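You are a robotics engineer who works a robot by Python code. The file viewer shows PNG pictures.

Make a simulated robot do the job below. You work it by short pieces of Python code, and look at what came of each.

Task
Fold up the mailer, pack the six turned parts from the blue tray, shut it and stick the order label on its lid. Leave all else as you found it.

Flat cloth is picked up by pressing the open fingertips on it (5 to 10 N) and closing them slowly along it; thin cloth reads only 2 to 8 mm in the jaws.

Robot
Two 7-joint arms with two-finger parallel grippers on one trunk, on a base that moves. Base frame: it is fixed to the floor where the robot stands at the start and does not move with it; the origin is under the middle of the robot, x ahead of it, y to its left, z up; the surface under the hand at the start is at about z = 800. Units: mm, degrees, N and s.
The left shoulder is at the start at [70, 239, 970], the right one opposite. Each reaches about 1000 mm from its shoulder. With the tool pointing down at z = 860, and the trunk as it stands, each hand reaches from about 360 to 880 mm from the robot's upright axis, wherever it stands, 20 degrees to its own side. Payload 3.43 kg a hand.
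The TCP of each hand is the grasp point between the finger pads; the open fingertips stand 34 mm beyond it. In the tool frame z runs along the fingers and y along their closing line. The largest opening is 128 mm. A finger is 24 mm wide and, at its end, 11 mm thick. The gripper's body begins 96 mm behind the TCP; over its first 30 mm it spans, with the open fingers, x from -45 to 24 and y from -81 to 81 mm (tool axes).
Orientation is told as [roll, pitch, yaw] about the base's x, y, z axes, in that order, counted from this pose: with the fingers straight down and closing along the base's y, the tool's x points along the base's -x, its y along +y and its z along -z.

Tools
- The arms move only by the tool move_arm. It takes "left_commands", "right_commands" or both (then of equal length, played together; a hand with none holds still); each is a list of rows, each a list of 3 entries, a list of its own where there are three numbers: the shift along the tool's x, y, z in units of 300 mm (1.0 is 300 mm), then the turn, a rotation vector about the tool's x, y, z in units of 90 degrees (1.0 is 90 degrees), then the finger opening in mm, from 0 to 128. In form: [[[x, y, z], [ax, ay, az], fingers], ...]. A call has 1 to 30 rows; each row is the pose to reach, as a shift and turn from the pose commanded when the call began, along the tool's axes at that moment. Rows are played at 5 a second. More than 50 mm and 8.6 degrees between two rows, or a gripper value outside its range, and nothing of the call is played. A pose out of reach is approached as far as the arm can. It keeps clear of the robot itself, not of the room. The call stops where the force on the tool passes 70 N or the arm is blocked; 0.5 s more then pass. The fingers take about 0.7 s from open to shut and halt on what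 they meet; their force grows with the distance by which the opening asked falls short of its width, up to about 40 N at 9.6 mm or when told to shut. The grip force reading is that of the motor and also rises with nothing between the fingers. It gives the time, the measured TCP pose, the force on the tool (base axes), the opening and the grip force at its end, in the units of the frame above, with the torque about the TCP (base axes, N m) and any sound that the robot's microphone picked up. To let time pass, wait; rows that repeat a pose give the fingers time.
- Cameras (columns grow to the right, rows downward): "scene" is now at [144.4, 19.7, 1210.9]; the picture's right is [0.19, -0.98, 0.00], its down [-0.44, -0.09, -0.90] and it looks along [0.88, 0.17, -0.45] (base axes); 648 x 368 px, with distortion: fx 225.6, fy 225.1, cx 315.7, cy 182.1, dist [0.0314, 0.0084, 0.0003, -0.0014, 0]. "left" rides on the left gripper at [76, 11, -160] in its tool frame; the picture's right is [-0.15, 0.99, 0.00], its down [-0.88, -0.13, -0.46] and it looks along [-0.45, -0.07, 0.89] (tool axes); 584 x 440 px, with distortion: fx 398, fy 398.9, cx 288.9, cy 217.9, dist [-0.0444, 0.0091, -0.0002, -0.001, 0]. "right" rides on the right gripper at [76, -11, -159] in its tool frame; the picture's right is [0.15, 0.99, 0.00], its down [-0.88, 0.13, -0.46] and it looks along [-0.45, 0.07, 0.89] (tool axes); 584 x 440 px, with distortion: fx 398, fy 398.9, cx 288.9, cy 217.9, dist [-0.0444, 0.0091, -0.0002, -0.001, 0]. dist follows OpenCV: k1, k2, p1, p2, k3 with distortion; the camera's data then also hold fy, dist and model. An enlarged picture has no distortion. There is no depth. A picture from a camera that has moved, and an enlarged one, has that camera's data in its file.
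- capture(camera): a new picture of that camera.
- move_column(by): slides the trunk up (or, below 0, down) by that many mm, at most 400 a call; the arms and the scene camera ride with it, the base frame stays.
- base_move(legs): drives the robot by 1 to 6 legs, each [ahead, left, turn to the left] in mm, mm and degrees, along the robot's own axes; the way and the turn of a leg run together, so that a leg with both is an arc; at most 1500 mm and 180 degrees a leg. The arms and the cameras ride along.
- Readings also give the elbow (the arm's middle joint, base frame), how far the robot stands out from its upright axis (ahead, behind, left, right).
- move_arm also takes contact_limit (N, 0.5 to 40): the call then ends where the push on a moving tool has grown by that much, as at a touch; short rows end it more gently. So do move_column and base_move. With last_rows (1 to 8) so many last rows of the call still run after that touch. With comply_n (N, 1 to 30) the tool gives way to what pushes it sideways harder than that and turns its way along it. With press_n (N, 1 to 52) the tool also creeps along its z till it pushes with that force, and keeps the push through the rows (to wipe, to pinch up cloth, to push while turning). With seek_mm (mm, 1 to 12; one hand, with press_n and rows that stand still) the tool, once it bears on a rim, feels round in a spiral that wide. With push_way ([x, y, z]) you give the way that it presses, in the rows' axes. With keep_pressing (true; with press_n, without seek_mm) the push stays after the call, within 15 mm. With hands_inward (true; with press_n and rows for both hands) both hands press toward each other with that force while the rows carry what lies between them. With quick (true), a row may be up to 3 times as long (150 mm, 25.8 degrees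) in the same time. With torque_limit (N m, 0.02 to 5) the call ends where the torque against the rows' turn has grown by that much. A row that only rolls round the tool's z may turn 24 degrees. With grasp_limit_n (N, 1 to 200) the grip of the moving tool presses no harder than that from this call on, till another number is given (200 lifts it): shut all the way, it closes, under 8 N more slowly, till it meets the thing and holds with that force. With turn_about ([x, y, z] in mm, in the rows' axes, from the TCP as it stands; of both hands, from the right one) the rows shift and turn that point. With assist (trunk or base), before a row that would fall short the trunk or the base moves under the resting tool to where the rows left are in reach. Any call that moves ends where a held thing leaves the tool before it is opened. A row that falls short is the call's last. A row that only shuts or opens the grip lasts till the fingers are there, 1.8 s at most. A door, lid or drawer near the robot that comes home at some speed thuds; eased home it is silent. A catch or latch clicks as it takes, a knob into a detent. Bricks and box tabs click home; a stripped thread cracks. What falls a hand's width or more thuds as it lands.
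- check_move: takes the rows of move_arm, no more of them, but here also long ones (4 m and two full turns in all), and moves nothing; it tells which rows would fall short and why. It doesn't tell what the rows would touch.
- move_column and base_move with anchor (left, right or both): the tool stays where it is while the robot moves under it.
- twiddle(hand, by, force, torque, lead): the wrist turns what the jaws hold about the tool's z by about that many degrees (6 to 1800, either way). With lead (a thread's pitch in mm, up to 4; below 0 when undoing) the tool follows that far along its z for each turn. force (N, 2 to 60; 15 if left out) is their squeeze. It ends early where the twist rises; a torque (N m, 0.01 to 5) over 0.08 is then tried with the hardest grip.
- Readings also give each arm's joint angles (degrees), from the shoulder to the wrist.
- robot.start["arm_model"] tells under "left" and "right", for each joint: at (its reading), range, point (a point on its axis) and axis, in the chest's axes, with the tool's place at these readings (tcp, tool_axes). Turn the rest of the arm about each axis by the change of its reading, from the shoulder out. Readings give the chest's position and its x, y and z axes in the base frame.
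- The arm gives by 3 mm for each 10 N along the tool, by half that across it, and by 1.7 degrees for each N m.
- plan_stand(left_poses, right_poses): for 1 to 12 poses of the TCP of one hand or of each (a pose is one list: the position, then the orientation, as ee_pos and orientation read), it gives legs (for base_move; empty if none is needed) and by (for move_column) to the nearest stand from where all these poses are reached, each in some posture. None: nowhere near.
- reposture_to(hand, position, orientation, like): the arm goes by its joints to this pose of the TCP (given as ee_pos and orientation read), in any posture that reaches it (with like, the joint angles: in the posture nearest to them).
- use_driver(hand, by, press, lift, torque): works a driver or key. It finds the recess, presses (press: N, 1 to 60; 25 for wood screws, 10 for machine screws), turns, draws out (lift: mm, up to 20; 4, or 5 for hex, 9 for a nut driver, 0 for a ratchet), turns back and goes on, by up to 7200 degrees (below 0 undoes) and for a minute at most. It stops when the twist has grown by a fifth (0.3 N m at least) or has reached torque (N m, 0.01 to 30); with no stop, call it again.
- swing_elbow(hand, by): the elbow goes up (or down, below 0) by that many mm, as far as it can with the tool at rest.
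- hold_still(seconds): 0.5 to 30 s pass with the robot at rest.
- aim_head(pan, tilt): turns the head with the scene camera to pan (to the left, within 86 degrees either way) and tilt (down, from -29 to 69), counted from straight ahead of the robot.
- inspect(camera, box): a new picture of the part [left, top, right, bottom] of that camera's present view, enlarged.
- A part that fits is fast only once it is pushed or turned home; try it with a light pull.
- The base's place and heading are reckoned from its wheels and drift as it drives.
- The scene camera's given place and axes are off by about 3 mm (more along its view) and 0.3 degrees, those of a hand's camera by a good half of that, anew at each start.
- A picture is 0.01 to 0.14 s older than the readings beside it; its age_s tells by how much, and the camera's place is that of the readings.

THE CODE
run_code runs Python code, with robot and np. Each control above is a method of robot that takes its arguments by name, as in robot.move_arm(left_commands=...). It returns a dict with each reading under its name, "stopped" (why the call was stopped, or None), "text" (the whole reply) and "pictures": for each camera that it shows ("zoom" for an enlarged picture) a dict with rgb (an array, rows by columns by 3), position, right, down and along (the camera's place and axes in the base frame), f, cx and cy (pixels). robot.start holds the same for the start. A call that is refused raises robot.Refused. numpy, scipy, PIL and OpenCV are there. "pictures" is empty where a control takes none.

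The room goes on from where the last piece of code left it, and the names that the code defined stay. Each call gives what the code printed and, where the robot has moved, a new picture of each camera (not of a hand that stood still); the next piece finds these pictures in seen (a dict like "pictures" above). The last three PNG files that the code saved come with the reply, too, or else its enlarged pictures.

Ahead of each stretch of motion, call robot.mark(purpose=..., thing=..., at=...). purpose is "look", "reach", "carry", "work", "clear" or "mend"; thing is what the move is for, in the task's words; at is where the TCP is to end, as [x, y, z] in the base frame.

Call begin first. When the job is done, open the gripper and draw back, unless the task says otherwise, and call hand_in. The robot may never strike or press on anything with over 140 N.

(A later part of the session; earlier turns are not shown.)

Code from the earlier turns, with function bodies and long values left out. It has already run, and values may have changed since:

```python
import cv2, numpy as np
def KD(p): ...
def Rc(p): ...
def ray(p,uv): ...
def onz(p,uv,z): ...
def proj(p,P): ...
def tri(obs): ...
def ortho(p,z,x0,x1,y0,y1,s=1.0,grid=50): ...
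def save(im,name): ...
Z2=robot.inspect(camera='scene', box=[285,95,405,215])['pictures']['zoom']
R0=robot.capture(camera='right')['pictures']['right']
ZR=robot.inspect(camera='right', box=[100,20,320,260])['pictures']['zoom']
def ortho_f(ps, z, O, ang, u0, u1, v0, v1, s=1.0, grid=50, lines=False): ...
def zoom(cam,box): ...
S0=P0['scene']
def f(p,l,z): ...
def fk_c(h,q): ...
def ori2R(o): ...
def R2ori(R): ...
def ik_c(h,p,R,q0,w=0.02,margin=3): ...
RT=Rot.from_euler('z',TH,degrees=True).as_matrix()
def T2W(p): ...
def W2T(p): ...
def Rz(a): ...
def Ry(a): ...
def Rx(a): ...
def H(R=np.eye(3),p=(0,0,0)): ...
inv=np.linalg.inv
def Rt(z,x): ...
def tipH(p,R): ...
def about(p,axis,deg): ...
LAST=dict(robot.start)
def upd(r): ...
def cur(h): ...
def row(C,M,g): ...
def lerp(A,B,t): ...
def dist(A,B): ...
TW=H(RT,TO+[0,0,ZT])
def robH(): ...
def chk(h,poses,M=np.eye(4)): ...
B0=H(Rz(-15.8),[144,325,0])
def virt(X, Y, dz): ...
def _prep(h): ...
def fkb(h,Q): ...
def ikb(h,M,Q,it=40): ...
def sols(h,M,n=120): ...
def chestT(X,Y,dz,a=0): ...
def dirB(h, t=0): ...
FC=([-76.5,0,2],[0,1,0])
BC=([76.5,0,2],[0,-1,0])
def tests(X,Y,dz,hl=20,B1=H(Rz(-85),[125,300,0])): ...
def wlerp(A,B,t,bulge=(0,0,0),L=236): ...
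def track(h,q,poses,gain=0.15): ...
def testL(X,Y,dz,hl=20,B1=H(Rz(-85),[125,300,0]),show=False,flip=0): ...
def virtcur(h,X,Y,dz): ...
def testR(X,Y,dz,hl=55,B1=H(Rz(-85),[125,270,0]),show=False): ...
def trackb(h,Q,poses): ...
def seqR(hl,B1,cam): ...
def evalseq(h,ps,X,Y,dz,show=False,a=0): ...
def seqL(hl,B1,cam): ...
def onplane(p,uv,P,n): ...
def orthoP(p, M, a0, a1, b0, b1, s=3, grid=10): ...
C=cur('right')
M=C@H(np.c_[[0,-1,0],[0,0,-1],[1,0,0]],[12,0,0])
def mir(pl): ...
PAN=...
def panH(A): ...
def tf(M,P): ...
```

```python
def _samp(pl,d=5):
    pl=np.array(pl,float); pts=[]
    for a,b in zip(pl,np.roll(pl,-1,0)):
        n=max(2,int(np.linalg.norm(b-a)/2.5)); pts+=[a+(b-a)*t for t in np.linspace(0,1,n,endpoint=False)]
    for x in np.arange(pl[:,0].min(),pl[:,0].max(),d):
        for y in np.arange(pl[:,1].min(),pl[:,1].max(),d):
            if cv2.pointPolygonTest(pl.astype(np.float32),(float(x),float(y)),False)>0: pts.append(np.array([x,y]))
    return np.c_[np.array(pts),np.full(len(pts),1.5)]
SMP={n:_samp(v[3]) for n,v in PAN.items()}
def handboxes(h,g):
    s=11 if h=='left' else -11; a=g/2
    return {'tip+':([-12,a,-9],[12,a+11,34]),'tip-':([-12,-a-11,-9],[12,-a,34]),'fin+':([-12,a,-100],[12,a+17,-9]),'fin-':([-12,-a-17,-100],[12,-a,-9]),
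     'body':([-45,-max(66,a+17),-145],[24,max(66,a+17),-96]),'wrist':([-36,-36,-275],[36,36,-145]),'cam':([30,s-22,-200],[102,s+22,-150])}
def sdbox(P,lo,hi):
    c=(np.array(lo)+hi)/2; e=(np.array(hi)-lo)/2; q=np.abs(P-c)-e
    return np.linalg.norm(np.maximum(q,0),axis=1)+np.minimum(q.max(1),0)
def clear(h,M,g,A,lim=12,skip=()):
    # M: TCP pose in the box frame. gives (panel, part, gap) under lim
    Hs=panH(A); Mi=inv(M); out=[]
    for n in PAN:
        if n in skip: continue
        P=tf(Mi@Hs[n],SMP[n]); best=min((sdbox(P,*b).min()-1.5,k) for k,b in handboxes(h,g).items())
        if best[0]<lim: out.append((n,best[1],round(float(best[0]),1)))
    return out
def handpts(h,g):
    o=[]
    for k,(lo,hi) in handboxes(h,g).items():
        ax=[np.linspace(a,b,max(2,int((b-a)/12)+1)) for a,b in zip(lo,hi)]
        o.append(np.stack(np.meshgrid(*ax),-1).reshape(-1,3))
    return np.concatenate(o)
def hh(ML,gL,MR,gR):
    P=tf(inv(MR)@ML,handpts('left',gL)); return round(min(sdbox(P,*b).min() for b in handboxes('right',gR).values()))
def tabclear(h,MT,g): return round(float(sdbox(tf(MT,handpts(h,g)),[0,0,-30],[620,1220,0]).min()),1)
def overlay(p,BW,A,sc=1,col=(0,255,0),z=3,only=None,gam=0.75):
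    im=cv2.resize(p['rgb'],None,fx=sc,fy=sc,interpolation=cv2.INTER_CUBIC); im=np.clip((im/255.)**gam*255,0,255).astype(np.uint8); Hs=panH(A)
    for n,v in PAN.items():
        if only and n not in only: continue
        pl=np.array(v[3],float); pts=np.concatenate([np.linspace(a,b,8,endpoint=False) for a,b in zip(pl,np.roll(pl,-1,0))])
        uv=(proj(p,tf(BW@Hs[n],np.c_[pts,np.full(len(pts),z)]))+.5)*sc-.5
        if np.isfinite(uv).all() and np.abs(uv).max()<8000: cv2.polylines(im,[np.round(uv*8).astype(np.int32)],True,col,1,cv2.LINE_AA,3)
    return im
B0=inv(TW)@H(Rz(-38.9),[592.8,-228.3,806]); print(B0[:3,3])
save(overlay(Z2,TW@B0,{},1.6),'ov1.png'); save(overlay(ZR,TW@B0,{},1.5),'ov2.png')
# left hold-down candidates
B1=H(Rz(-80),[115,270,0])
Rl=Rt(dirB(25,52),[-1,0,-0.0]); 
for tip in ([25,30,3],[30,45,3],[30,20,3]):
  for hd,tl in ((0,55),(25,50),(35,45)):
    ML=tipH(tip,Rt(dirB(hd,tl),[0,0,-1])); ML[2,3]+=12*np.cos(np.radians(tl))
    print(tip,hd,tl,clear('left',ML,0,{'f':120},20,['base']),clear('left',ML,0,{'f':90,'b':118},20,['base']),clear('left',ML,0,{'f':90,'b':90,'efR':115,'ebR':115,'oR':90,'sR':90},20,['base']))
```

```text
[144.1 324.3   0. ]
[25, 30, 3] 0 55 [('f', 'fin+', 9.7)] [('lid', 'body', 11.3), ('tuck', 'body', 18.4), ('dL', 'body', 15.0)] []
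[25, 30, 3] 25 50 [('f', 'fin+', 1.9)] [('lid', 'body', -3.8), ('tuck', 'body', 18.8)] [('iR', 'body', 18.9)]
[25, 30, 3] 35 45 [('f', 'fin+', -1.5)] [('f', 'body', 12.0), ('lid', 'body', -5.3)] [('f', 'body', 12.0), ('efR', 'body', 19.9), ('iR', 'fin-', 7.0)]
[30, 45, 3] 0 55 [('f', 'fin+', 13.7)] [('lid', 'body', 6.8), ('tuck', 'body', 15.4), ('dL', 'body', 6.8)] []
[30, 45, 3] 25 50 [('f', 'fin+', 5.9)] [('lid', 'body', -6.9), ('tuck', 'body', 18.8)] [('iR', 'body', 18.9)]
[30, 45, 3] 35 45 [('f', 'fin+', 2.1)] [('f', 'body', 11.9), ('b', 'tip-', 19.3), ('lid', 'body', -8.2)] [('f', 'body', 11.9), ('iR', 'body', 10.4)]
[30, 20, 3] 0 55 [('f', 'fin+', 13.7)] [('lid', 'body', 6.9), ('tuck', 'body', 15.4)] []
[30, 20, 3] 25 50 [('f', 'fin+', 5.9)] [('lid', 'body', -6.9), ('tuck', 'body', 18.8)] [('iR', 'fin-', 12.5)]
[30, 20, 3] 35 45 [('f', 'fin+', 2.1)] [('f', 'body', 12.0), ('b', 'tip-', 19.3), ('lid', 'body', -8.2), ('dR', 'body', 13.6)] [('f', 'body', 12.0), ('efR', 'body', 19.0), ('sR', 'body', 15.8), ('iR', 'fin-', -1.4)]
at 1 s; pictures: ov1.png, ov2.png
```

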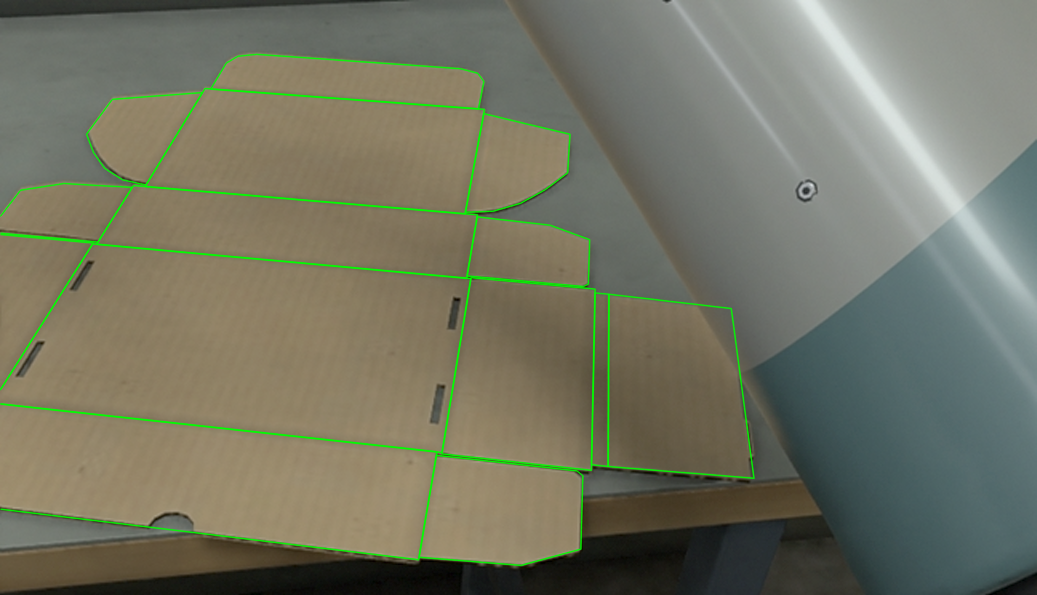

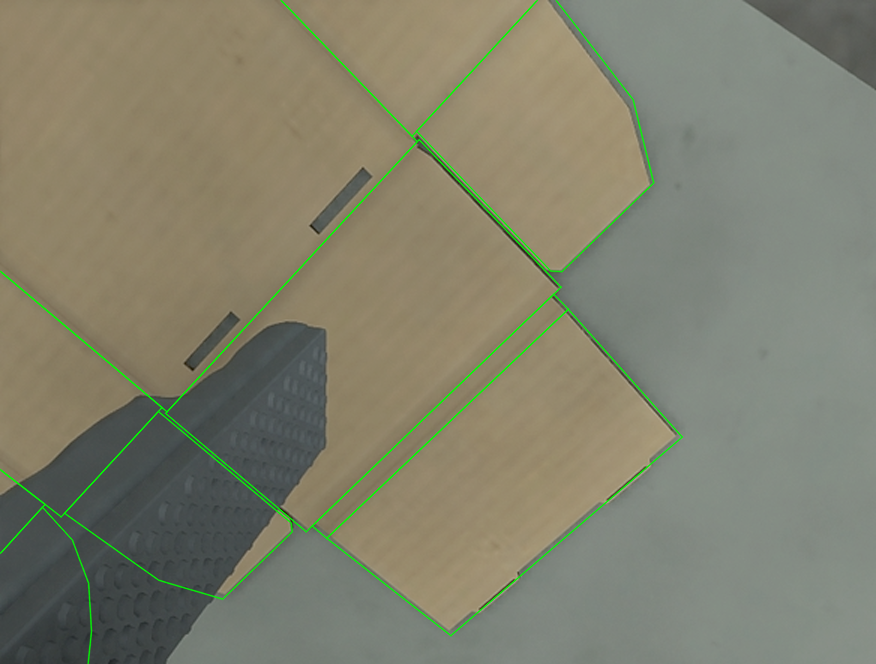

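```python
def seqR(hl,B1,cam=1):
    G=tipH([-122,-152,1.5],Rt(dirB(hl),[cam,0,0]))
    ps=[B0@G@H(p=[0,0,-50]),B0@G]+[lerp(B0,B1,t)@G for t in (.33,.66,1)]+[B1@about(*FC,a)@G for a in (30,60,90,120,90)]
    G2=tipH([120,-152,1.5],Rt(dirB(125),[-1,0,0]))
    ps+=[B1@H(p=[60,50,0])@about(*FC,90)@G, B1@H(p=[130,-30,30])@about(*FC,70)@G@H(Rz(0))]
    ps[-1]=B1@tipH([40,-180,70],Rt(dirB(105,30),[0,0,-1]))
    ps+=[lerp(ps[-1],B1@G2@H(p=[0,0,-45]),.5),B1@G2@H(p=[0,0,-45]),B1@G2]+[B1@about(*BC,a)@G2 for a in (30,60,90,120,90)]
    ps+=[B1@tipH([90,-240,20],Rt(dirB(130,25),[-1,0,0])),B1@tipH([50,-240,-15],Rt(dirB(135,12),[-1,0,0])),B1@tipH([20,-140,115],Rt(dirB(125,40),[-1,0,0])),B1@tipH([0,-90,85],Rt(dirB(90,70),[-1,0,0])),B1@tipH([0,-110,30],Rt(dirB(90,85),[-1,0,0]))]
    return ps
np.set_printoptions(precision=0,suppress=True,linewidth=200)
HL=tipH([25,30,10],Rt(dirB(0,55),[0,0,-1]))
for B1 in (H(Rz(-80),[115,270,0]),H(Rz(-75),[100,250,0])):
  for X,Y,dz in [(-630,400,200),(-630,360,250),(-650,360,200),(-630,440,250)]:
    Q,mar,pts=sols('left',inv(chestT(X,Y,dz))@B1@HL,60)
    print(X,Y,dz,[evalseq('right',seqR(hl,B1),X,Y,dz) for hl in (50,58)],'L',(Q[0],mar[0]) if len(Q) else None)
```

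```text
-630 400 200 [(0, 247, 26), (2, 297, 30)] L (array([  83.,    0., -103.,   44.,  -59.,   49.,  132.]), np.float64(23.003368470092635))
-630 360 250 [(2, 249, 33), (5, 291, 41)] L (array([ 73.,   4., -85.,  45., -78.,  55., 131.]), np.float64(26.968299280899892))
-650 360 200 [(-3, 252, 26), (1, 292, 29)] L (array([ 79.,   2., -88.,  41., -71.,  57., 129.]), np.float64(25.324986512406813))
-630 440 250 [(7, 304, 30), (10, 305, 34)] L (array([ 74.,  -9., -89.,  28., 108., -54., -54.]), np.float64(13.844497172880537))
-630 400 200 [(4, 280, 25), (3, 240, 32)] L (array([  83.,    1., -102.,   52.,  -69.,   45.,  147.]), np.float64(24.363214326566382))
-630 360 250 [(6, 282, 30), (10, 281, 35)] L (array([ 67.,   5., -73.,  53.,  82., -58., -35.]), np.float64(27.561859113767287))
-650 360 200 [(2, 272, 26), (6, 301, 29)] L (array([ 78.,   4., -87.,  50., -80.,  54., 143.]), np.float64(27.42129527754611))
-630 440 250 [(7, 174, 25), (7, 292, 56)] L (array([ 74.,  -6., -88.,  40.,  97., -50., -37.]), np.float64(16.805996086765113))
at 1 s; pictures: none, as the robot has not moved
```

```python
robot.mark(purpose='look', thing='floor beside the robot', at=[622,3,1067])
r=upd(robot.aim_head(pan=86, tilt=58))
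S2=robot.capture(camera='scene')['pictures']['scene']
save(ortho(S2,0,-900,900,-100,1500,0.5,200),'floor.png')
```

```text
at 4 s; pictures: scene, floor.png
```

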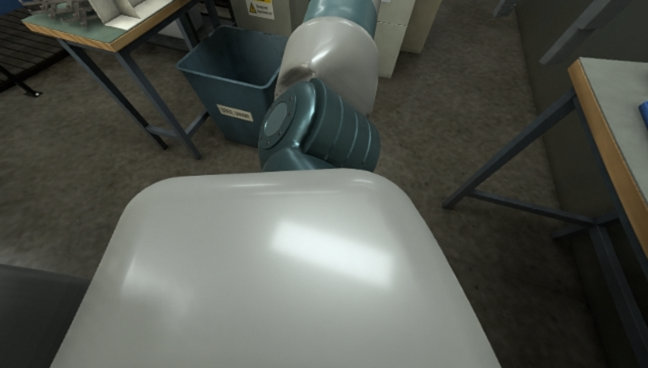

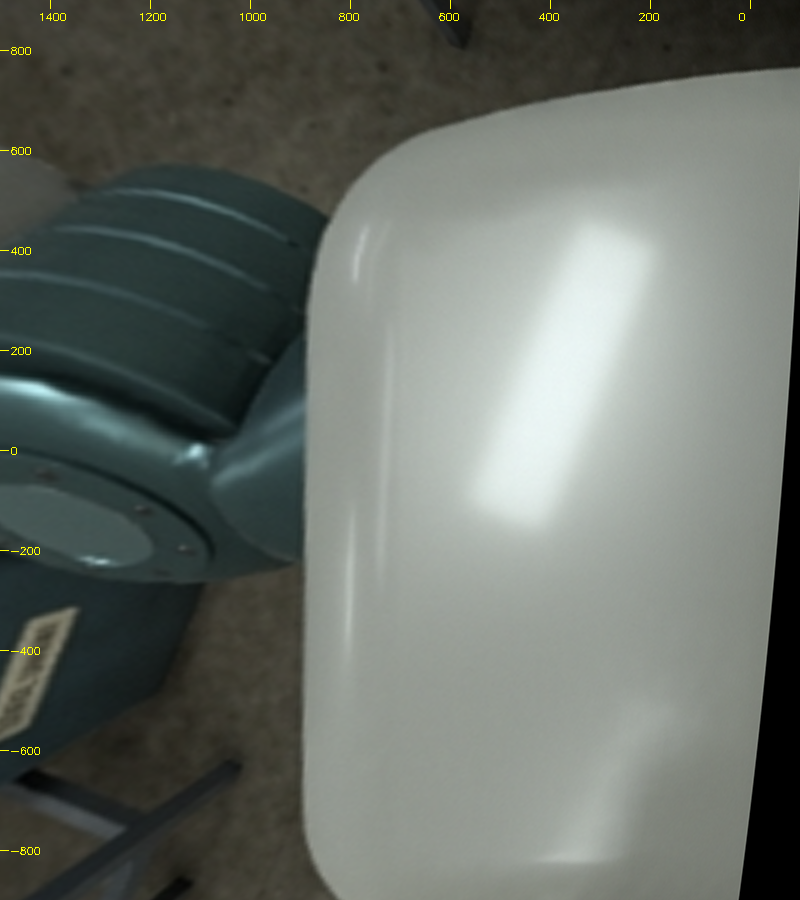

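```python
np.set_printoptions(precision=1,suppress=True,linewidth=200)
def leg_to(XT,YT,aT=0):
    G=TW@H(Rz(aT),[XT,YT,0]); D=inv(robH())@G; th=np.arctan2(D[1,0],D[0,0]); d=D[:2,3]
    s=1 if abs(th)<1e-6 else np.sin(th/2)/(th/2)
    v=Rz(-np.degrees(th)/2)[:2,:2]@d/s
    return [float(v[0]),float(v[1]),float(np.degrees(th))]
def show(r,hs=('left','right')):
    print('t',r.get('t'),'stopped:',r.get('stopped'))
    for h in hs:
        M=inv(TW)@cur(h)
        print(h,'tipT',M[:3,3]+34*M[:3,2],'z',np.round(M[:3,2],2).tolist(),'F',RT.T@np.array(r[h+'_ft_force']),'Tq',np.round(RT.T@np.array(r[h+'_torque']),2).tolist(),'open',r[h+'_opening'],'grip',r[h+'_grasp_force'],'q',np.round(r[h+'_joint angles']).tolist())
    known=('t:','left_','right_','trunk','robot x','stands','chest','head')
    for l in r['text'].split('\n'):
        if not l.startswith(known): print('  >',l)
robot.mark(purpose='reach', thing='mailer blank', at=list(tf(TW@B0,[-140,-180,1.5])[0]))
r=upd(robot.aim_head(pan=-8, tilt=45))
r=upd(robot.move_column(by=250))
r=upd(robot.base_move(legs=[leg_to(-640,410)]))
show(r); print(r['robot x, y, heading'],(inv(TW)@robH())[:3,3], r['chest position'])
S3=robot.capture(camera='scene')['pictures']['scene']
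R1=robot.capture(camera='right')['pictures']['right']
save(overlay(R1,TW@B0,{},1.5),'ov2.png')
```

```text
t 11.9 stopped: None
left tipT [-251.9  852.9  417. ] z [0.0, 0.0, -1.0] F [-0.2 -0.5 -0.4] Tq [-0.02, 0.0, -0.01] open 127.8 grip 0.1 q [137.0, 72.0, -99.0, 116.0, 121.0, -116.0, 50.0]
right tipT [-19.7 430.  478.5] z [-0.0, -0.0, -1.0] F [ 0.7 -0.4  0.2] Tq [-0.0, 0.01, -0.02] open 128.1 grip 0.1 q [114.0, 6.0, -76.0, 63.0, -74.0, 115.0, -116.0]
[-95.3, 162.3, -22.1] [-642.   413.6 -806. ] [-91.4, 164.5, 1218.5]
at 12 s; pictures: scene, right, left, ov2.png
```

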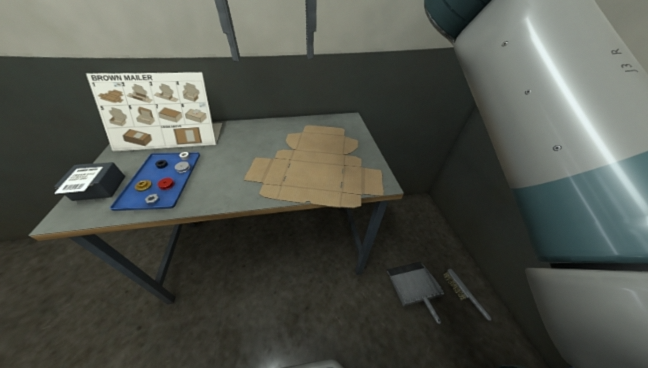

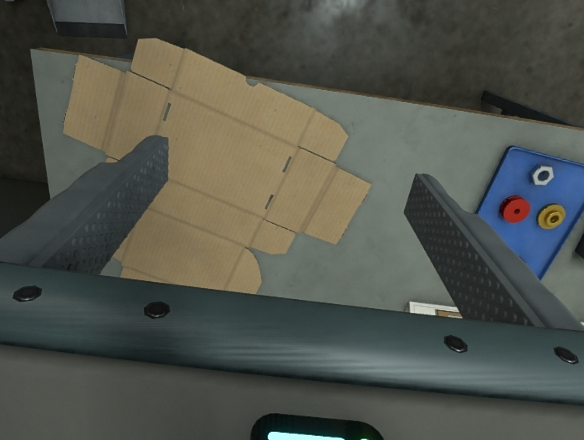

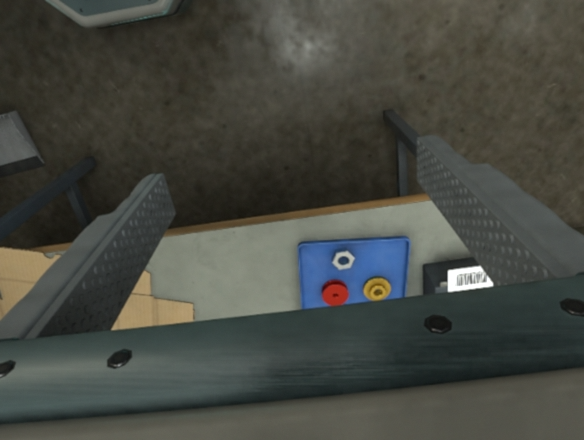

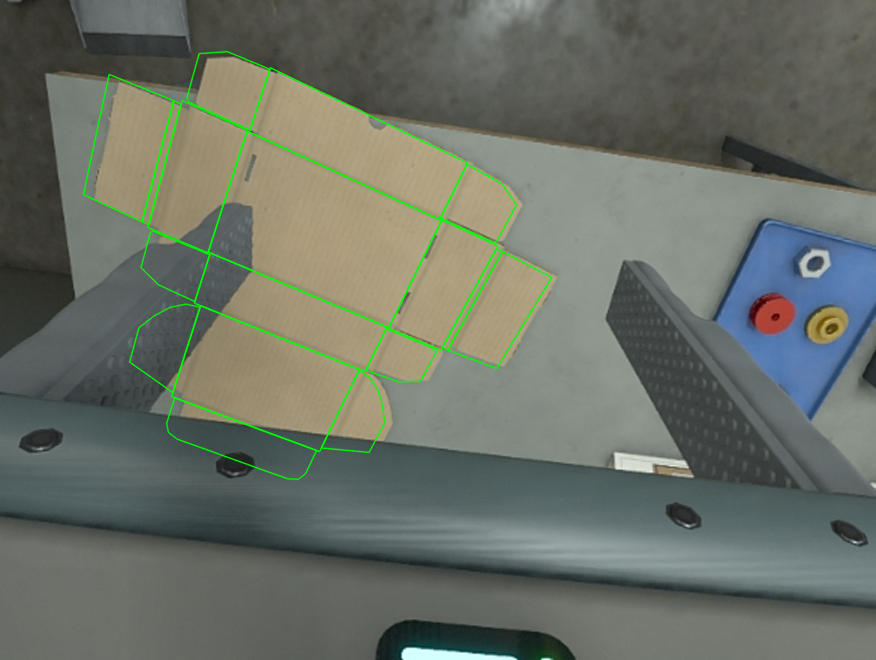

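```python
ZRa=zoom('right',[20,25,200,160]); ZRb=zoom('right',[220,95,400,230]); ZSa=zoom('scene',[315,150,410,215]); ZSb=zoom('scene',[235,140,330,205])
I=np.eye(4)
Mv=TW@H(np.c_[[0,-1,0],[1,0,0],[0,0,1]],[0,0,3])
save(orthoP([R1,ZRa,ZRb],Mv,-640,40,-80,420,1.8,50),'o_r.png')
save(orthoP([S3,ZSa,ZSb],Mv,-640,40,-80,420,1.8,50),'o_s.png')
```

```text
at 12 s; pictures: o_r.png, o_s.png
```

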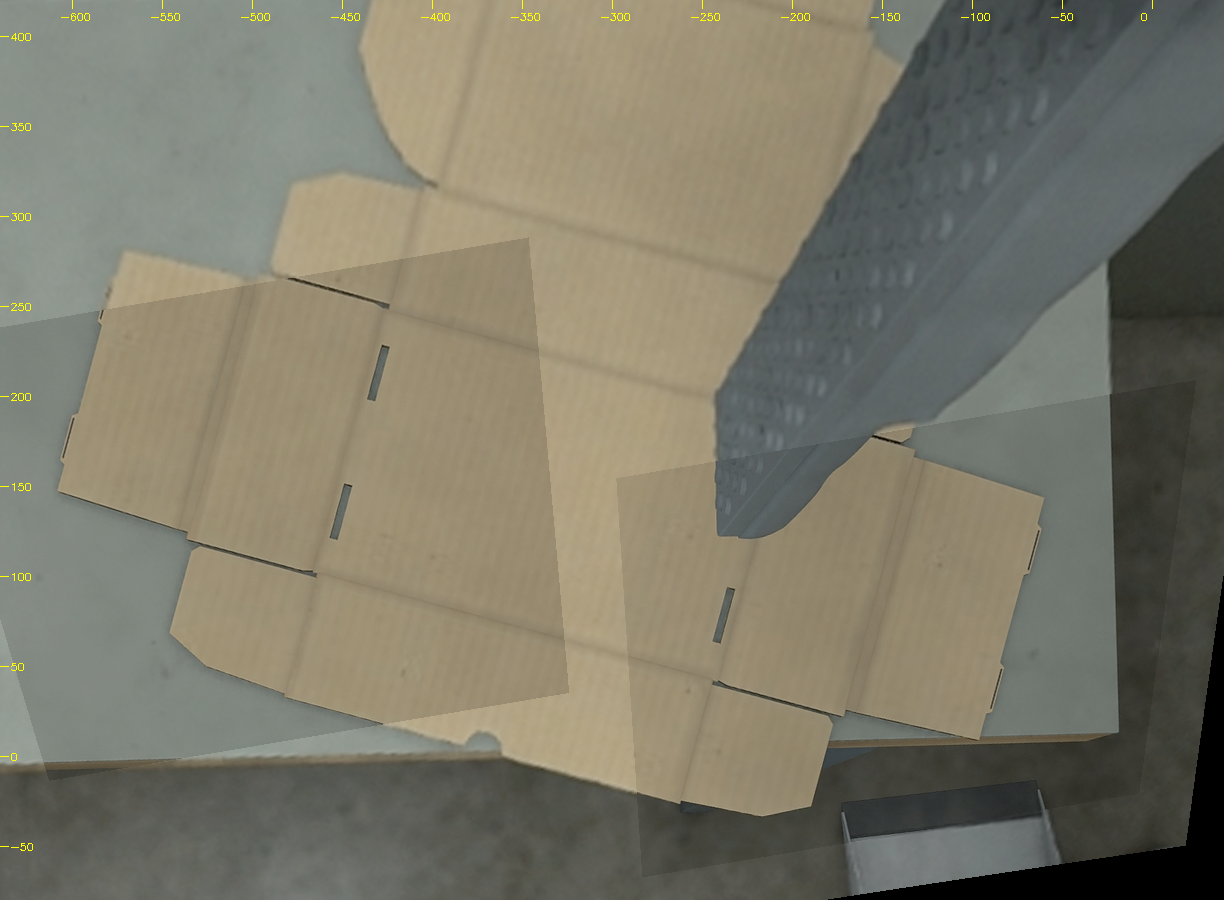

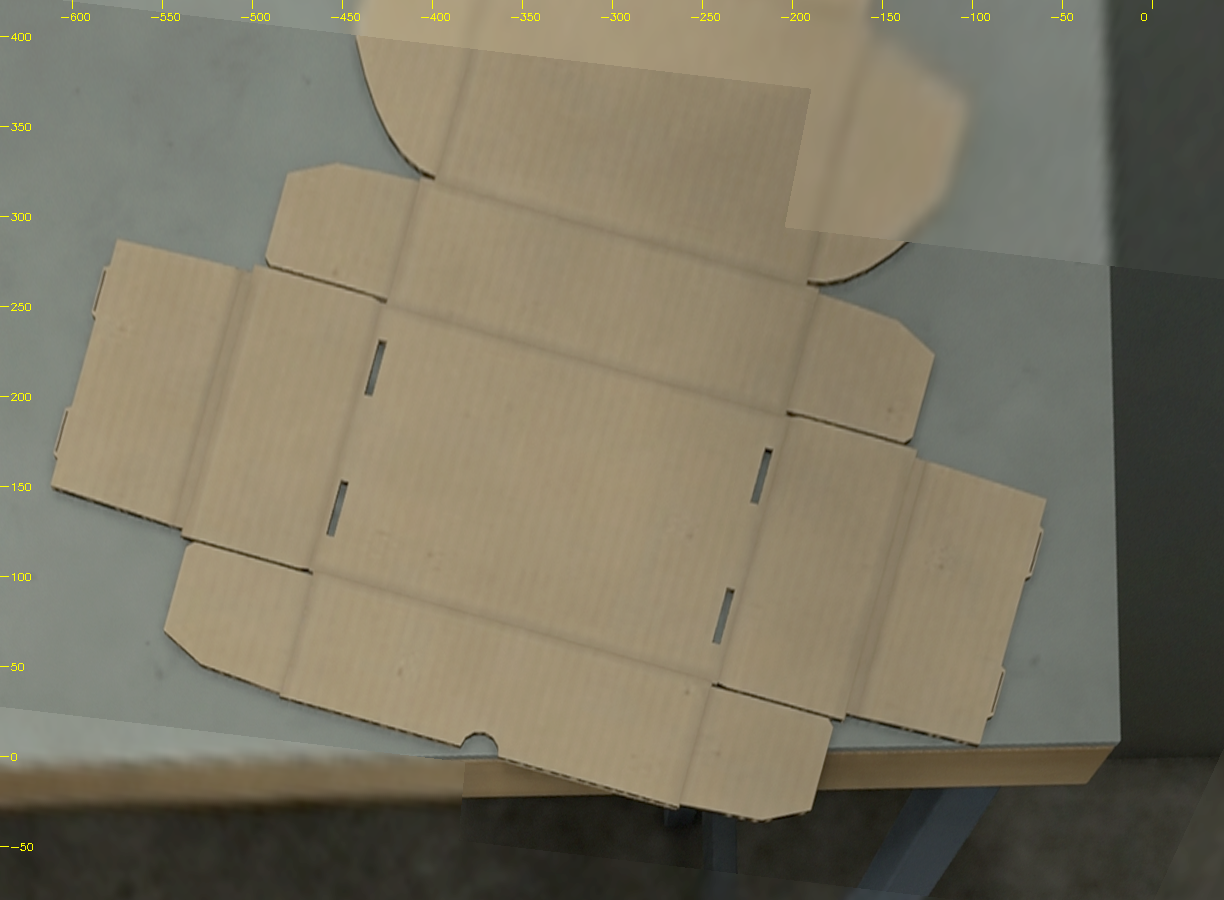

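```python
B0W=TW@H(Rz(-15.15),[145.5,333.9,0])
TW=TW@H(Rz(1.6),[12,19,0]); RT=TW[:3,:3]
B0=inv(TW)@B0W; print(B0[:3,3],np.degrees(np.arctan2(B0[1,0],B0[0,0])))
def chest():
    CA=np.array(LAST['chest axes']).T; U,_,Vt=np.linalg.svd(CA); return H(U@Vt,LAST['chest position'])
rb=inv(TW)@robH(); print('robot in T',rb[:3,3],np.degrees(np.arctan2(rb[1,0],rb[0,0])))
G1=tipH([-121,-152,1.5],Rt(dirB(55),[1,0,0]))
print('tip',tf(B0@G1,[[0,0,34],[12,0,34],[-12,0,34]]))
B1=H(Rz(-75),[100,240,0])
print(evalseq('right',seqR(55,B1),rb[0,3],rb[1,3],250,True,a=np.degrees(np.arctan2(rb[1,0],rb[0,0]))))
PRE=B0@H(p=[0,0,100])@tipH([-140,-180,1.5],Rt(dirB(55,18),[1,0,0]))
Q,mar,pts=sols('right',inv(chest())@TW@PRE,150)
for q,m,p in list(zip(Q,mar,pts))[::6]: print(np.round(q),round(m),np.round(p[3]))
```

```text
[142.2 311.    0. ] -16.749999999999996
robot in T [-642.8  412.7 -806. ] -0.600000000000002
tip [[-17.4 200.4   1.5]
 [-10.  190.9   1.5]
 [-24.9 209.8   1.5]]
1 [  33.4   61.2  -85.6  101.3 -108.   -38.7   71.6] 0 el [ 198.3 -600.8 -194.5] wr [ 373.4 -409.2 -411.4] [-84.4 148.7   1.5]
2 [  35.8   56.1  -84.1   98.2 -105.2  -34.8   69.9] 0 el [ 225.3 -578.4 -213.4] wr [ 412.3 -377.9 -411.4] [-45.1 179.6   1.5]
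3 [ 19.6  48.6 -72.8 112.1 -72.3 -48.2  23.4] 0 el [ 179.4 -541.4 -285.7] wr [ 326.6 -264.  -411.5] [-91.9 225.2   1.5]
4 [ 13.6  32.6 -70.4 113.4 -67.5 -70.3   3.2] 0 el [ 166.9 -445.6 -364.1] wr [ 290.1 -134.2 -411.5] [-114.1  277.7    1.5]
5 [ 11.3  13.1 -65.4 102.7 -73.7 -86.1  -5.6] 0 el [ 164.4 -308.5 -412.7] wr [ 306.6   -1.6 -411.5] [-110.3  330.1    1.5]
6 [  7.7  11.4 -53.9 119.  -54.4 -83.7  -1.9] 0 el [ 143.8 -299.3 -418.4] wr [ 313.8  -27.2 -311.3] [-108.2  322.    34.1]
7 [  6.   11.5 -38.8 131.1 -27.5 -83.2   3.8] 0 el [ 137.3 -305.6 -418.6] wr [ 333.5  -97.7 -237.8] [-102.   299.2   58. ]
8 [  4.5  14.8 -20.9 134.7   5.1 -78.9  14.4] 0 el [ 131.3 -338.8 -413.1] wr [ 360.4 -194.1 -210.7] [-93.7 267.8  67. ]
9 [  0.9  19.3  -6.  128.1  37.7 -66.1  21.8] 0 el [ 107.  -378.6 -404.8] wr [ 387.3 -290.7 -237.3] [-85.2 236.4  58.5]
10 [  5.2  16.3 -22.3 134.7   5.  -78.8  16.4] 0 el [ 135.3 -349.2 -409.9] wr [ 360.4 -194.1 -210.7] [-93.7 267.8  67. ]
11 [ 11.2  20.8 -18.1 125.6  14.1 -73.8  14.8] 0 el [ 177.  -383.2 -389.9] wr [ 424.7 -238.5 -210.7] [-29.8 222.8  67. ]
12 [ -0.6  42.7  -7.6 129.1  44.  -53.    2.8] 0 el [  96.4 -527.7 -318.5] wr [ 376.6 -373.9 -208. ] [-89.  140.1  87. ]
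13 [ -3.9  46.   -3.1 105.7  99.3 -41.3  -9.6] 0 el [  79.9 -547.8 -300.4] wr [ 413.5 -492.4 -292.8] [-77.8  82.1  44.2]
14 [  0.5  36.1   3.2  78.3 130.2 -60.3  -8. ] 0 el [ 103.  -494.5 -344.9] wr [ 426.4 -567.7 -411.5] [-66.5  24.2   1.5]
15 [  4.2  32.3   1.9  78.4 124.7 -58.5  -5.2] 0 el [ 126.9 -470.4 -358.1] wr [ 455.  -533.  -411.5] [-37.6  58.7   1.5]
16 [  1.8  42.1  -3.   96.9 102.5 -45.1   0.1] 0 el [ 110.2 -526.3 -318.2] wr [ 447.9 -507.6 -312.3] [-39.7  66.6  33.1]
17 [  3.7  50.  -12.2 114.2  61.9 -40.8  22.3] 0 el [ 117.1 -564.3 -278.4] wr [ 428.4 -437.9 -239.5] [-45.7  88.7  56.3]
18 [  7.4  44.4 -19.2 126.7  24.7 -59.7  26.8] 0 el [ 138.5 -532.6 -307.1] wr [ 401.8 -342.5 -212.7] [-53.8 119.1  65. ]
19 [ 10.1  36.9 -33.1 130.2  -7.8 -73.9  16.7] 0 el [ 156.8 -483.4 -342.9] wr [ 375.1 -246.9 -239. ] [-62.  149.6  56.8]
20 [  7.6  44.8 -19.7 126.7  24.6 -59.5  27.4] 0 el [ 139.2 -534.6 -305.1] wr [ 401.8 -342.5 -212.7] [-53.8 119.1  65. ]
21 [ -8.   46.9   3.6 106.7 100.2 -54.4  48.3] 0 el [  59.  -554.7 -293.4] wr [ 395.3 -521.  -278.9] [-126.2   65.7   34.4]
22 [ -7.2  35.1   4.9  96.2 111.2 -61.9  19.3] 0 el [  56.2 -489.3 -350.4] wr [ 393.1 -510.7 -371.9] [-135.5  100.8   -7.9]
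23 [ 24.4  48.2 -19.8 118.4  70.2 -66.6 101.6] 0 el [ 216.7 -552.7 -254.7] wr [ 479.7 -384.6 -124.5] [-46.8 164.5 136.9]
24 [  51.2   33.2  -45.7  108.7   50.2 -101.3  126.4] 0 el [ 370.6 -455.9 -214.2] wr [ 564.8 -217.   -74.3] [  1.8 213.7 116.9]
25 [  55.8   32.   -55.4   97.3   59.4 -102.6  126. ] 0 el [ 389.6 -445.2 -196.1] wr [ 611.8 -203.8 -114. ] [ -9.1 210.8  63.9]
(9, 301, 31)
[ 19.  65. -44. 123.  25. -16. -67.] 21 [ 153. -621. -181.]
[ 25.  68. -52. 123.  11. -14. -52.] 21 [ 164. -627. -161.]
[ 31.  69. -59. 123.   0. -14. -39.] 21 [ 173. -631. -146.]
[ 37.  70. -67. 123. -11. -14. -27.] 21 [ 181. -634. -132.]
[   0.   40.   -6.  123.   62.  -41. -120.] 21 [ 101. -515. -329.]
[  -0.   34.   -0.  123. -117.   48.   55.] 21 [  99. -481. -355.]
[  73.   70. -111.  123.  -46.  -22.   15.] 21 [ 228. -634.  -63.]
[  12.   -7.   34.  123.   54.  -95. -154.] 16 [ 186. -205. -411.]
[ 40.  71. -72. 123. 164.  15. 159.] 0 [ 186. -635. -124.]
[ 96. -11. 141. 123. 139. 115. -86.] 0 [ 491. -179.   19.]
[  28.  -23.   57.  123. -139.  115.    8.] 0 [ 277. -101. -347.]
[ 96. -11. 142. 123. 139. 115. -86.] 0 [ 491. -180.   20.]
[  99.   61. -147.  123.  -60.  -36.   37.] 0 [ 289. -608.   10.]
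[  99.   -6.  147.  123.  -45. -110.   88.] 0 [ 493. -214.   45.]
[  23.   67.  -49.  123. -164.   15.  123.] 0 [ 161. -625. -168.]
at 12 s; pictures: none, as the robot has not moved
```

```python
def jpath(h,q1,g=128,n=12,pr=True):
    q0=np.array(LAST[h+'_joint angles']); Q=q0+np.linspace(0,1,n+1)[:,None]*(np.array(q1)-q0)
    p,R,pts,ax=fkb(h,Q); C=inv(TW)@chest(); out=[]
    for i in range(len(Q)):
        M=C@H(R[i],p[i]); out.append(M)
        if pr: print(np.round(M[:3,3]),np.round(M[:3,2],2),tabclear(h,M,g),np.round(tf(C,pts[i,3])[0]))
    return out
q,e,_=ikb('right',inv(chest())@TW@PRE,np.array([[35,68,-65,123,-10,-14,-28.]])); print(q,e)
_=jpath('right',q[0])
```

```text
[[ 36.   70.  -66.1 123.   -9.3 -14.3 -28.8]] [0.]
[-24. 409. 514.] [ 0. -0. -1.] 480.5 [-188.  156.  598.]
[-14. 419. 463.] [-0.1  0.2 -1. ] 413.2 [-173.  116.  552.]
[-13. 426. 421.] [-0.2  0.4 -0.9] 360.7 [-167.   77.  504.]
[-15. 429. 388.] [-0.2  0.6 -0.8] 325.7 [-170.   38.  457.]
[-18. 426. 363.] [-0.2  0.8 -0.6] 307.5 [-182.    1.  411.]
[-20. 416. 342.] [-0.2  0.9 -0.4] 301.9 [-203.  -35.  369.]
[-19. 398. 322.] [-0.1  1.  -0.3] 300.5 [-230.  -69.  332.]
[-16. 372. 300.] [ 0.   1.  -0.1] 264.9 [-264. -100.  302.]
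[-14. 339. 274.] [ 0.2  1.  -0.1] 211.1 [-303. -130.  280.]
[-15. 300. 241.] [ 0.4  0.9 -0. ] 162.1 [-344. -156.  266.]
[-22. 256. 202.] [ 0.5  0.8 -0.1] 132.5 [-386. -180.  262.]
[-40. 208. 158.] [ 0.7  0.7 -0.2] 80.7 [-427. -201.  266.]
[-69. 159. 112.] [ 0.8  0.6 -0.3] 55.6 [-466. -219.  279.]
at 12 s; pictures: none, as the robot has not moved
```

```python
def repos(h,MT,like):
    W=TW@MT
    return upd(robot.reposture_to(hand=h,position=list(map(float,W[:3,3])),orientation=list(map(float,R2ori(W[:3,:3]))),like=list(map(float,like))))
def mark(p,thing,MT): robot.mark(purpose=p,thing=thing,at=[float(x) for x in (TW@MT)[:3,3]])
mark('reach','mailer front ear',B0@G1)
r=repos('right',PRE,q[0]); show(r,['right'])
R2=robot.capture(camera='right')['pictures']['right']
save(overlay(R2,TW@B0,{},1.5),'ov2.png')
def curT(h): return inv(TW)@cur(h)
ps=seqR(55,B1)
print(chk('right',ps,TW))
```

```text
t 17.0 stopped: None
right tipT [-43.1 178.6 102.8] z [0.75, 0.59, -0.31] F [-1.2 -0.2  1.4] Tq [0.02, -0.0, -0.01] open 128.1 grip 0.0 q [36.0, 70.0, -66.0, 123.0, -8.0, -14.0, -30.0]
right hand would fall short: row 14, 15, 19, 20 (row 14: joint 7 at its end (1 is at the shoulder); short by 2.0 mm and 3.0 degrees; another posture of the arm reaches the last pose; with assist the robot looks for a place from which the rows are in reach)
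at 17 s; pictures: scene, right, ov2.png
```

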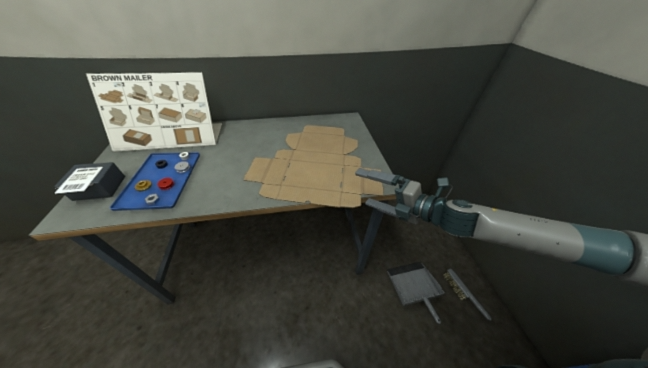

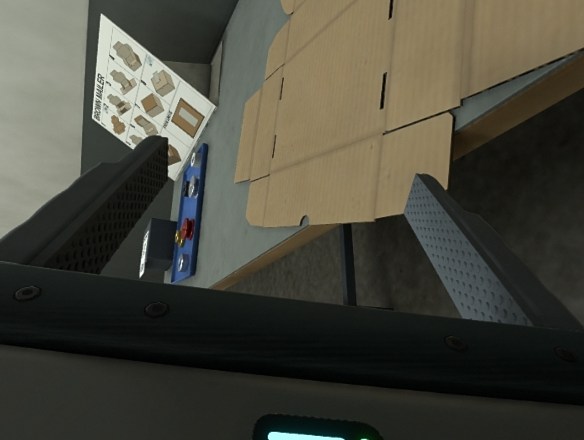

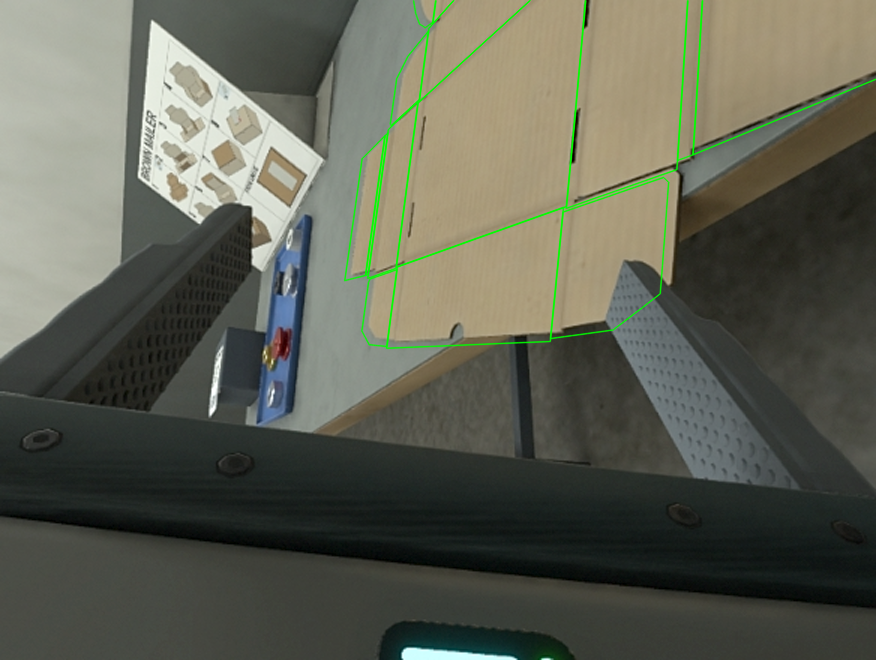

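```python
ZRc=zoom('right',[340,60,500,230]); ZRd=zoom('right',[220,60,380,240])
Mv=TW@B0@H(np.c_[[0,-1,0],[1,0,0],[0,0,1]],[0,0,3])
ims=[]
for dz in (0,-3,-6):
    a=orthoP([R2,ZRd,ZRc],Mv@H(p=[0,0,dz]),60,280,-170,-10,2.5,20); b=orthoP([R1,ZRb,ZRa],Mv@H(p=[0,0,dz]),60,280,-170,-10,2.5,20)
    ims.append(np.hstack([a,b]))
save(np.vstack(ims),'cmp.png')
```

```text
at 17 s; pictures: cmp.png
```

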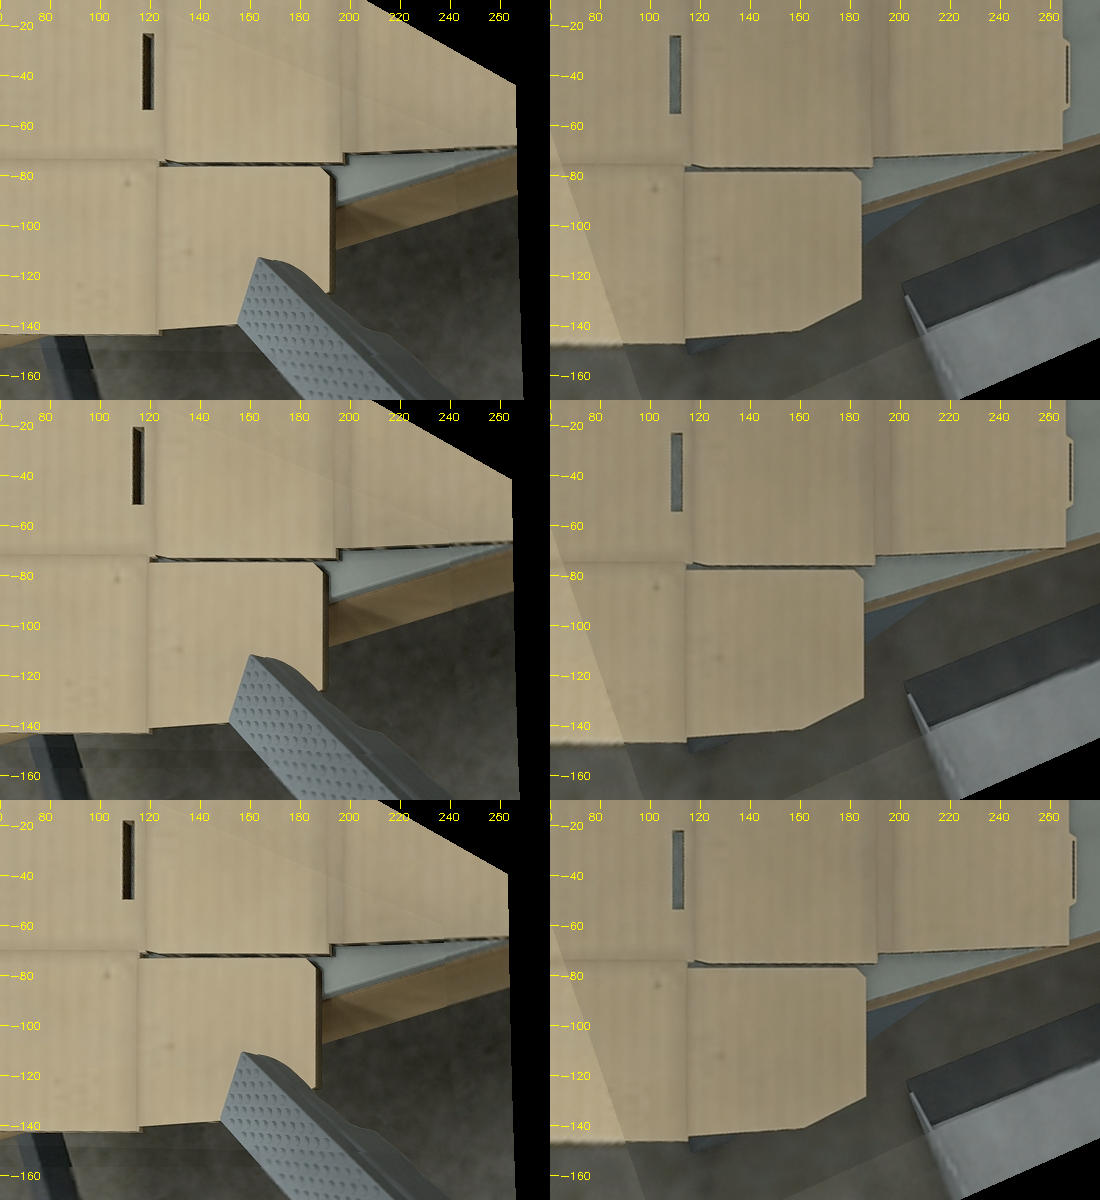

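```python
B0W=TW@B0@H(p=[4.5,0,-6]); TW=TW@H(p=[3,0,-6]); ZT=800.; B0=inv(TW)@B0W; print(B0[:3,3])
def dense(M0,g0,wps,v=30,w=7,ease=True):
    # wps: (pose, opening[, v[, w]]); v mm and w degrees a row
    Ms=[M0]+[x[0] for x in wps]; gs=[g0]+[x[1] for x in wps]; c=[0]
    for i,x in enumerate(wps):
        d,a=dist(Ms[i],Ms[i+1]); vv=x[2] if len(x)>2 else v; ww=x[3] if len(x)>3 else w
        c.append(c[-1]+max(d/vv,a/ww,abs(gs[i+1]-gs[i])/35,1e-3))
    L=c[-1]; n=int(np.ceil(L))+(1 if ease and L>2 else 0)
    st=np.ones(n)
    if ease and n>2: st[0]=st[-1]=0.5
    ss=np.cumsum(st)/st.sum()*L; out=[]
    for s in ss:
        i=min(np.searchsorted(c,s-1e-9)-1,len(wps)-1); i=max(i,0); t=np.clip((s-c[i])/(c[i+1]-c[i]),0,1)
        out.append((lerp(Ms[i],Ms[i+1],t),gs[i]*(1-t)+gs[i+1]*t))
    return out
GC={'left':128,'right':128}
def play(seq,check=True,**kw):
    # seq: {hand:[(pose in T, opening)]}
    n=max(len(s) for s in seq.values()); seq={h:s+[s[-1]]*(n-len(s)) for h,s in seq.items()}
    k=int(np.ceil(n/30)); cuts=np.linspace(0,n,k+1).round().astype(int)
    for a,b in zip(cuts[:-1],cuts[1:]):
        cmd={h+'_commands':[row(cur(h),TW@M,g) for M,g in s[a:b]] for h,s in seq.items()}
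        if check:
            t=robot.check_move(**cmd)['text']
            if 'fall short' in t: raise RuntimeError('rows %d..%d: '%(a,b)+t)
        r=upd(robot.move_arm(**cmd,**kw))
        for h,s in seq.items(): GC[h]=s[b-1][1]
        if r['stopped']: break
    return r
def plan(h,wps,**k): return dense(curT(h),GC[h],wps,**k)
def go(h,wps,v=30,w=7,check=True,ease=True,**kw): return play({h:plan(h,wps,v=v,w=w,ease=ease)},check,**kw)
def chkseq(h,s): 
    st=int(np.ceil(len(s)/30)); return chk(h,[m for m,g in s[::-1][::st][::-1]],TW)
G1=tipH([-118,-151,1.5],Rt(dirB(55),[1,0,0]))
print(tf(B0@G1,[[0,0,34],[12,0,34],[-12,0,34]]))
wps=[(B0@H(p=[0,0,45])@G1@H(p=[0,0,-55])@H(Ry(0)),70),(B0@H(p=[0,0,3])@G1@H(p=[0,0,-45]),40,15),(B0@G1,34,12)]
s=plan('right',wps)
for M,g in s: print(np.round(M[:3,3]),round(g),clear('right',inv(B0)@M,g,{},10),tabclear('right',M,g))
print(chkseq('right',s))
```

```text
[143.5 309.8   0. ]
[[-13.  199.2   1.5]
 [ -5.5 189.7   1.5]
 [-20.4 208.6   1.5]]
[-73. 156. 108.] 119 [] 57.5
[-77. 152.  85.] 101 [] 51.0
[-80. 147.  62.] 82 [] 48.4
[-82. 145.  42.] 67 [] 47.9
[-79. 147.  28.] 57 [] 45.2
[-77. 149.  14.] 47 [] 42.6
[-72. 153.   4.] 39 [] 37.6
[-63. 160.   3.] 38 [] 28.4
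[-53. 167.   3.] 36 [] 19.3
[-44. 175.   2.] 35 [] 10.1
[-40. 178.   2.] 34 [] 5.5
every row is in reach
at 17 s; pictures: scene
```

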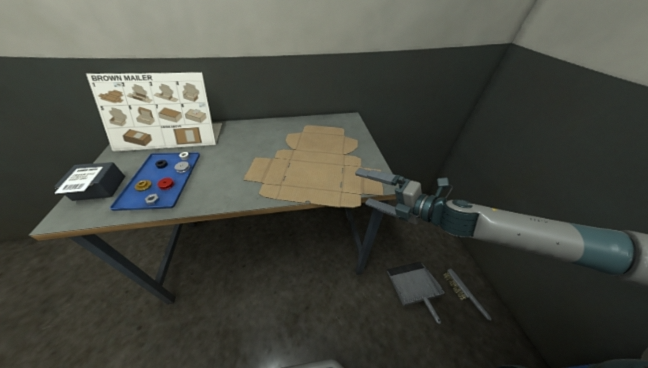

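```python
r=play({'right':s}); show(r,['right'])
R3=robot.capture(camera='right')['pictures']['right']
save(overlay(R3,TW@B0,{},1.5),'ov2.png')
```

```text
t 19.9 stopped: None
right tipT [-14.5 200.7  -1.9] z [0.79, 0.62, -0.0] F [-0.6 -0.1  0.2] Tq [0.02, 0.01, -0.05] open 34.1 grip 0.1 q [2.0, 37.0, -24.0, 96.0, -30.0, 18.0, -26.0]
  > right joints allow a turn about the tool's z of: [280.0, -180.0]
at 20 s; pictures: scene, right, ov2.png
```

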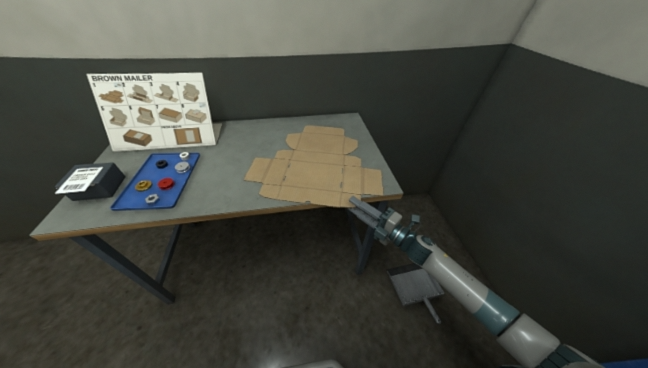

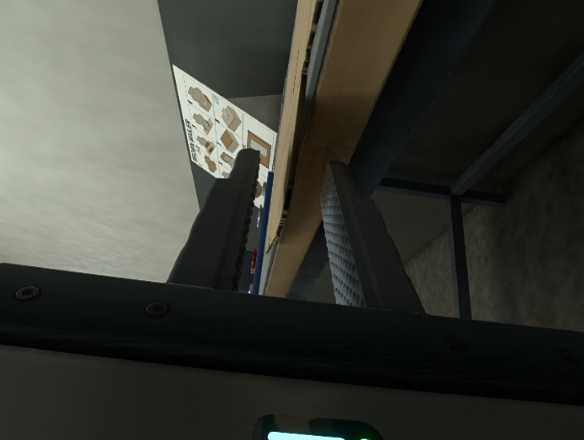

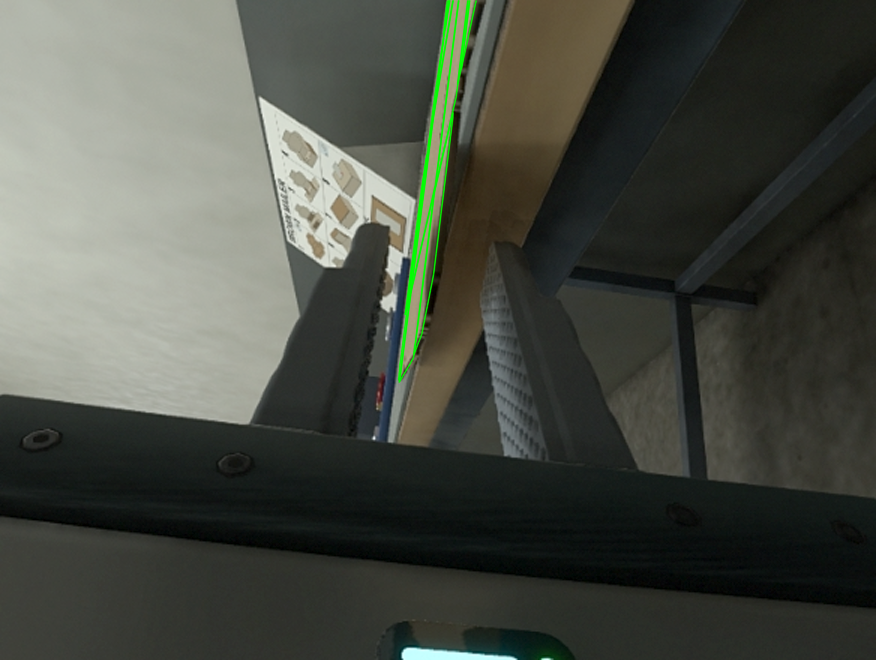

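```python
Gp=H(p=[0,0,0.7])@B0@G1
r=play({'right':[(Gp,20),(Gp,12),(Gp,0),(Gp,0),(Gp,0)]},grasp_limit_n=25); show(r,['right'])
GR=inv(B0)@curT('right')    # grip in the blank's frame
print(GR[:3,3]+34*GR[:3,2])
B1=H(Rz(-75),[100,240,0])
dr=[(lerp(B0,B1,t)@H(p=[0,0,0.5])@G1,0) for t in np.linspace(0,1,7)[1:]]
s=plan('right',dr,v=16,w=5)
for M,g in s: print(np.round(M[:3,3]),tabclear('right',M,3),np.round((M@inv(G1))[:3,3]))
fold=[B1@about(*FC,a)@G1 for a in (20,40,60,80,100,120,90)]
print(chk('right',[m for m,g in s]+fold,TW))
```

```text
t 21.8 stopped: None
right tipT [-13.4 199.3   3.1] z [0.78, 0.62, -0.01] F [-0.6  0.3  0.7] Tq [0.0, 0.05, 0.06] open 2.0 grip 22.4 q [2.0, 38.0, -24.0, 97.0, -30.0, 17.0, -25.0]
  > right joints allow a turn about the tool's z of: [280.0, -180.0]
[-118.5 -151.     3.1]
[-46. 183.   3.] 11.8 [142. 308.   1.]
[-59. 193.   2.] 23.4 [139. 302.   1.]
[-70. 204.   2.] 34.6 [135. 296.   0.]
[-81. 216.   2.] 44.7 [132. 290.   1.]
[-90. 228.   2.] 54.1 [128. 285.   0.]
[-98. 241.   2.] 62.0 [125. 279.   0.]
[-104.  254.    2.] 68.8 [121. 273.   0.]
[-108.  268.    2.] 73.8 [117. 267.   1.]
[-111.  281.    2.] 76.6 [113. 261.   0.]
[-112.  295.    2.] 76.9 [110. 255.   0.]
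[-112.  308.    2.] 75.9 [106. 249.   0.]
[-109.  320.    2.] 73.4 [102. 243.   0.]
[-108.  327.    2.] 72.3 [100. 240.   1.]
every row is in reach
at 22 s; pictures: scene, right
```

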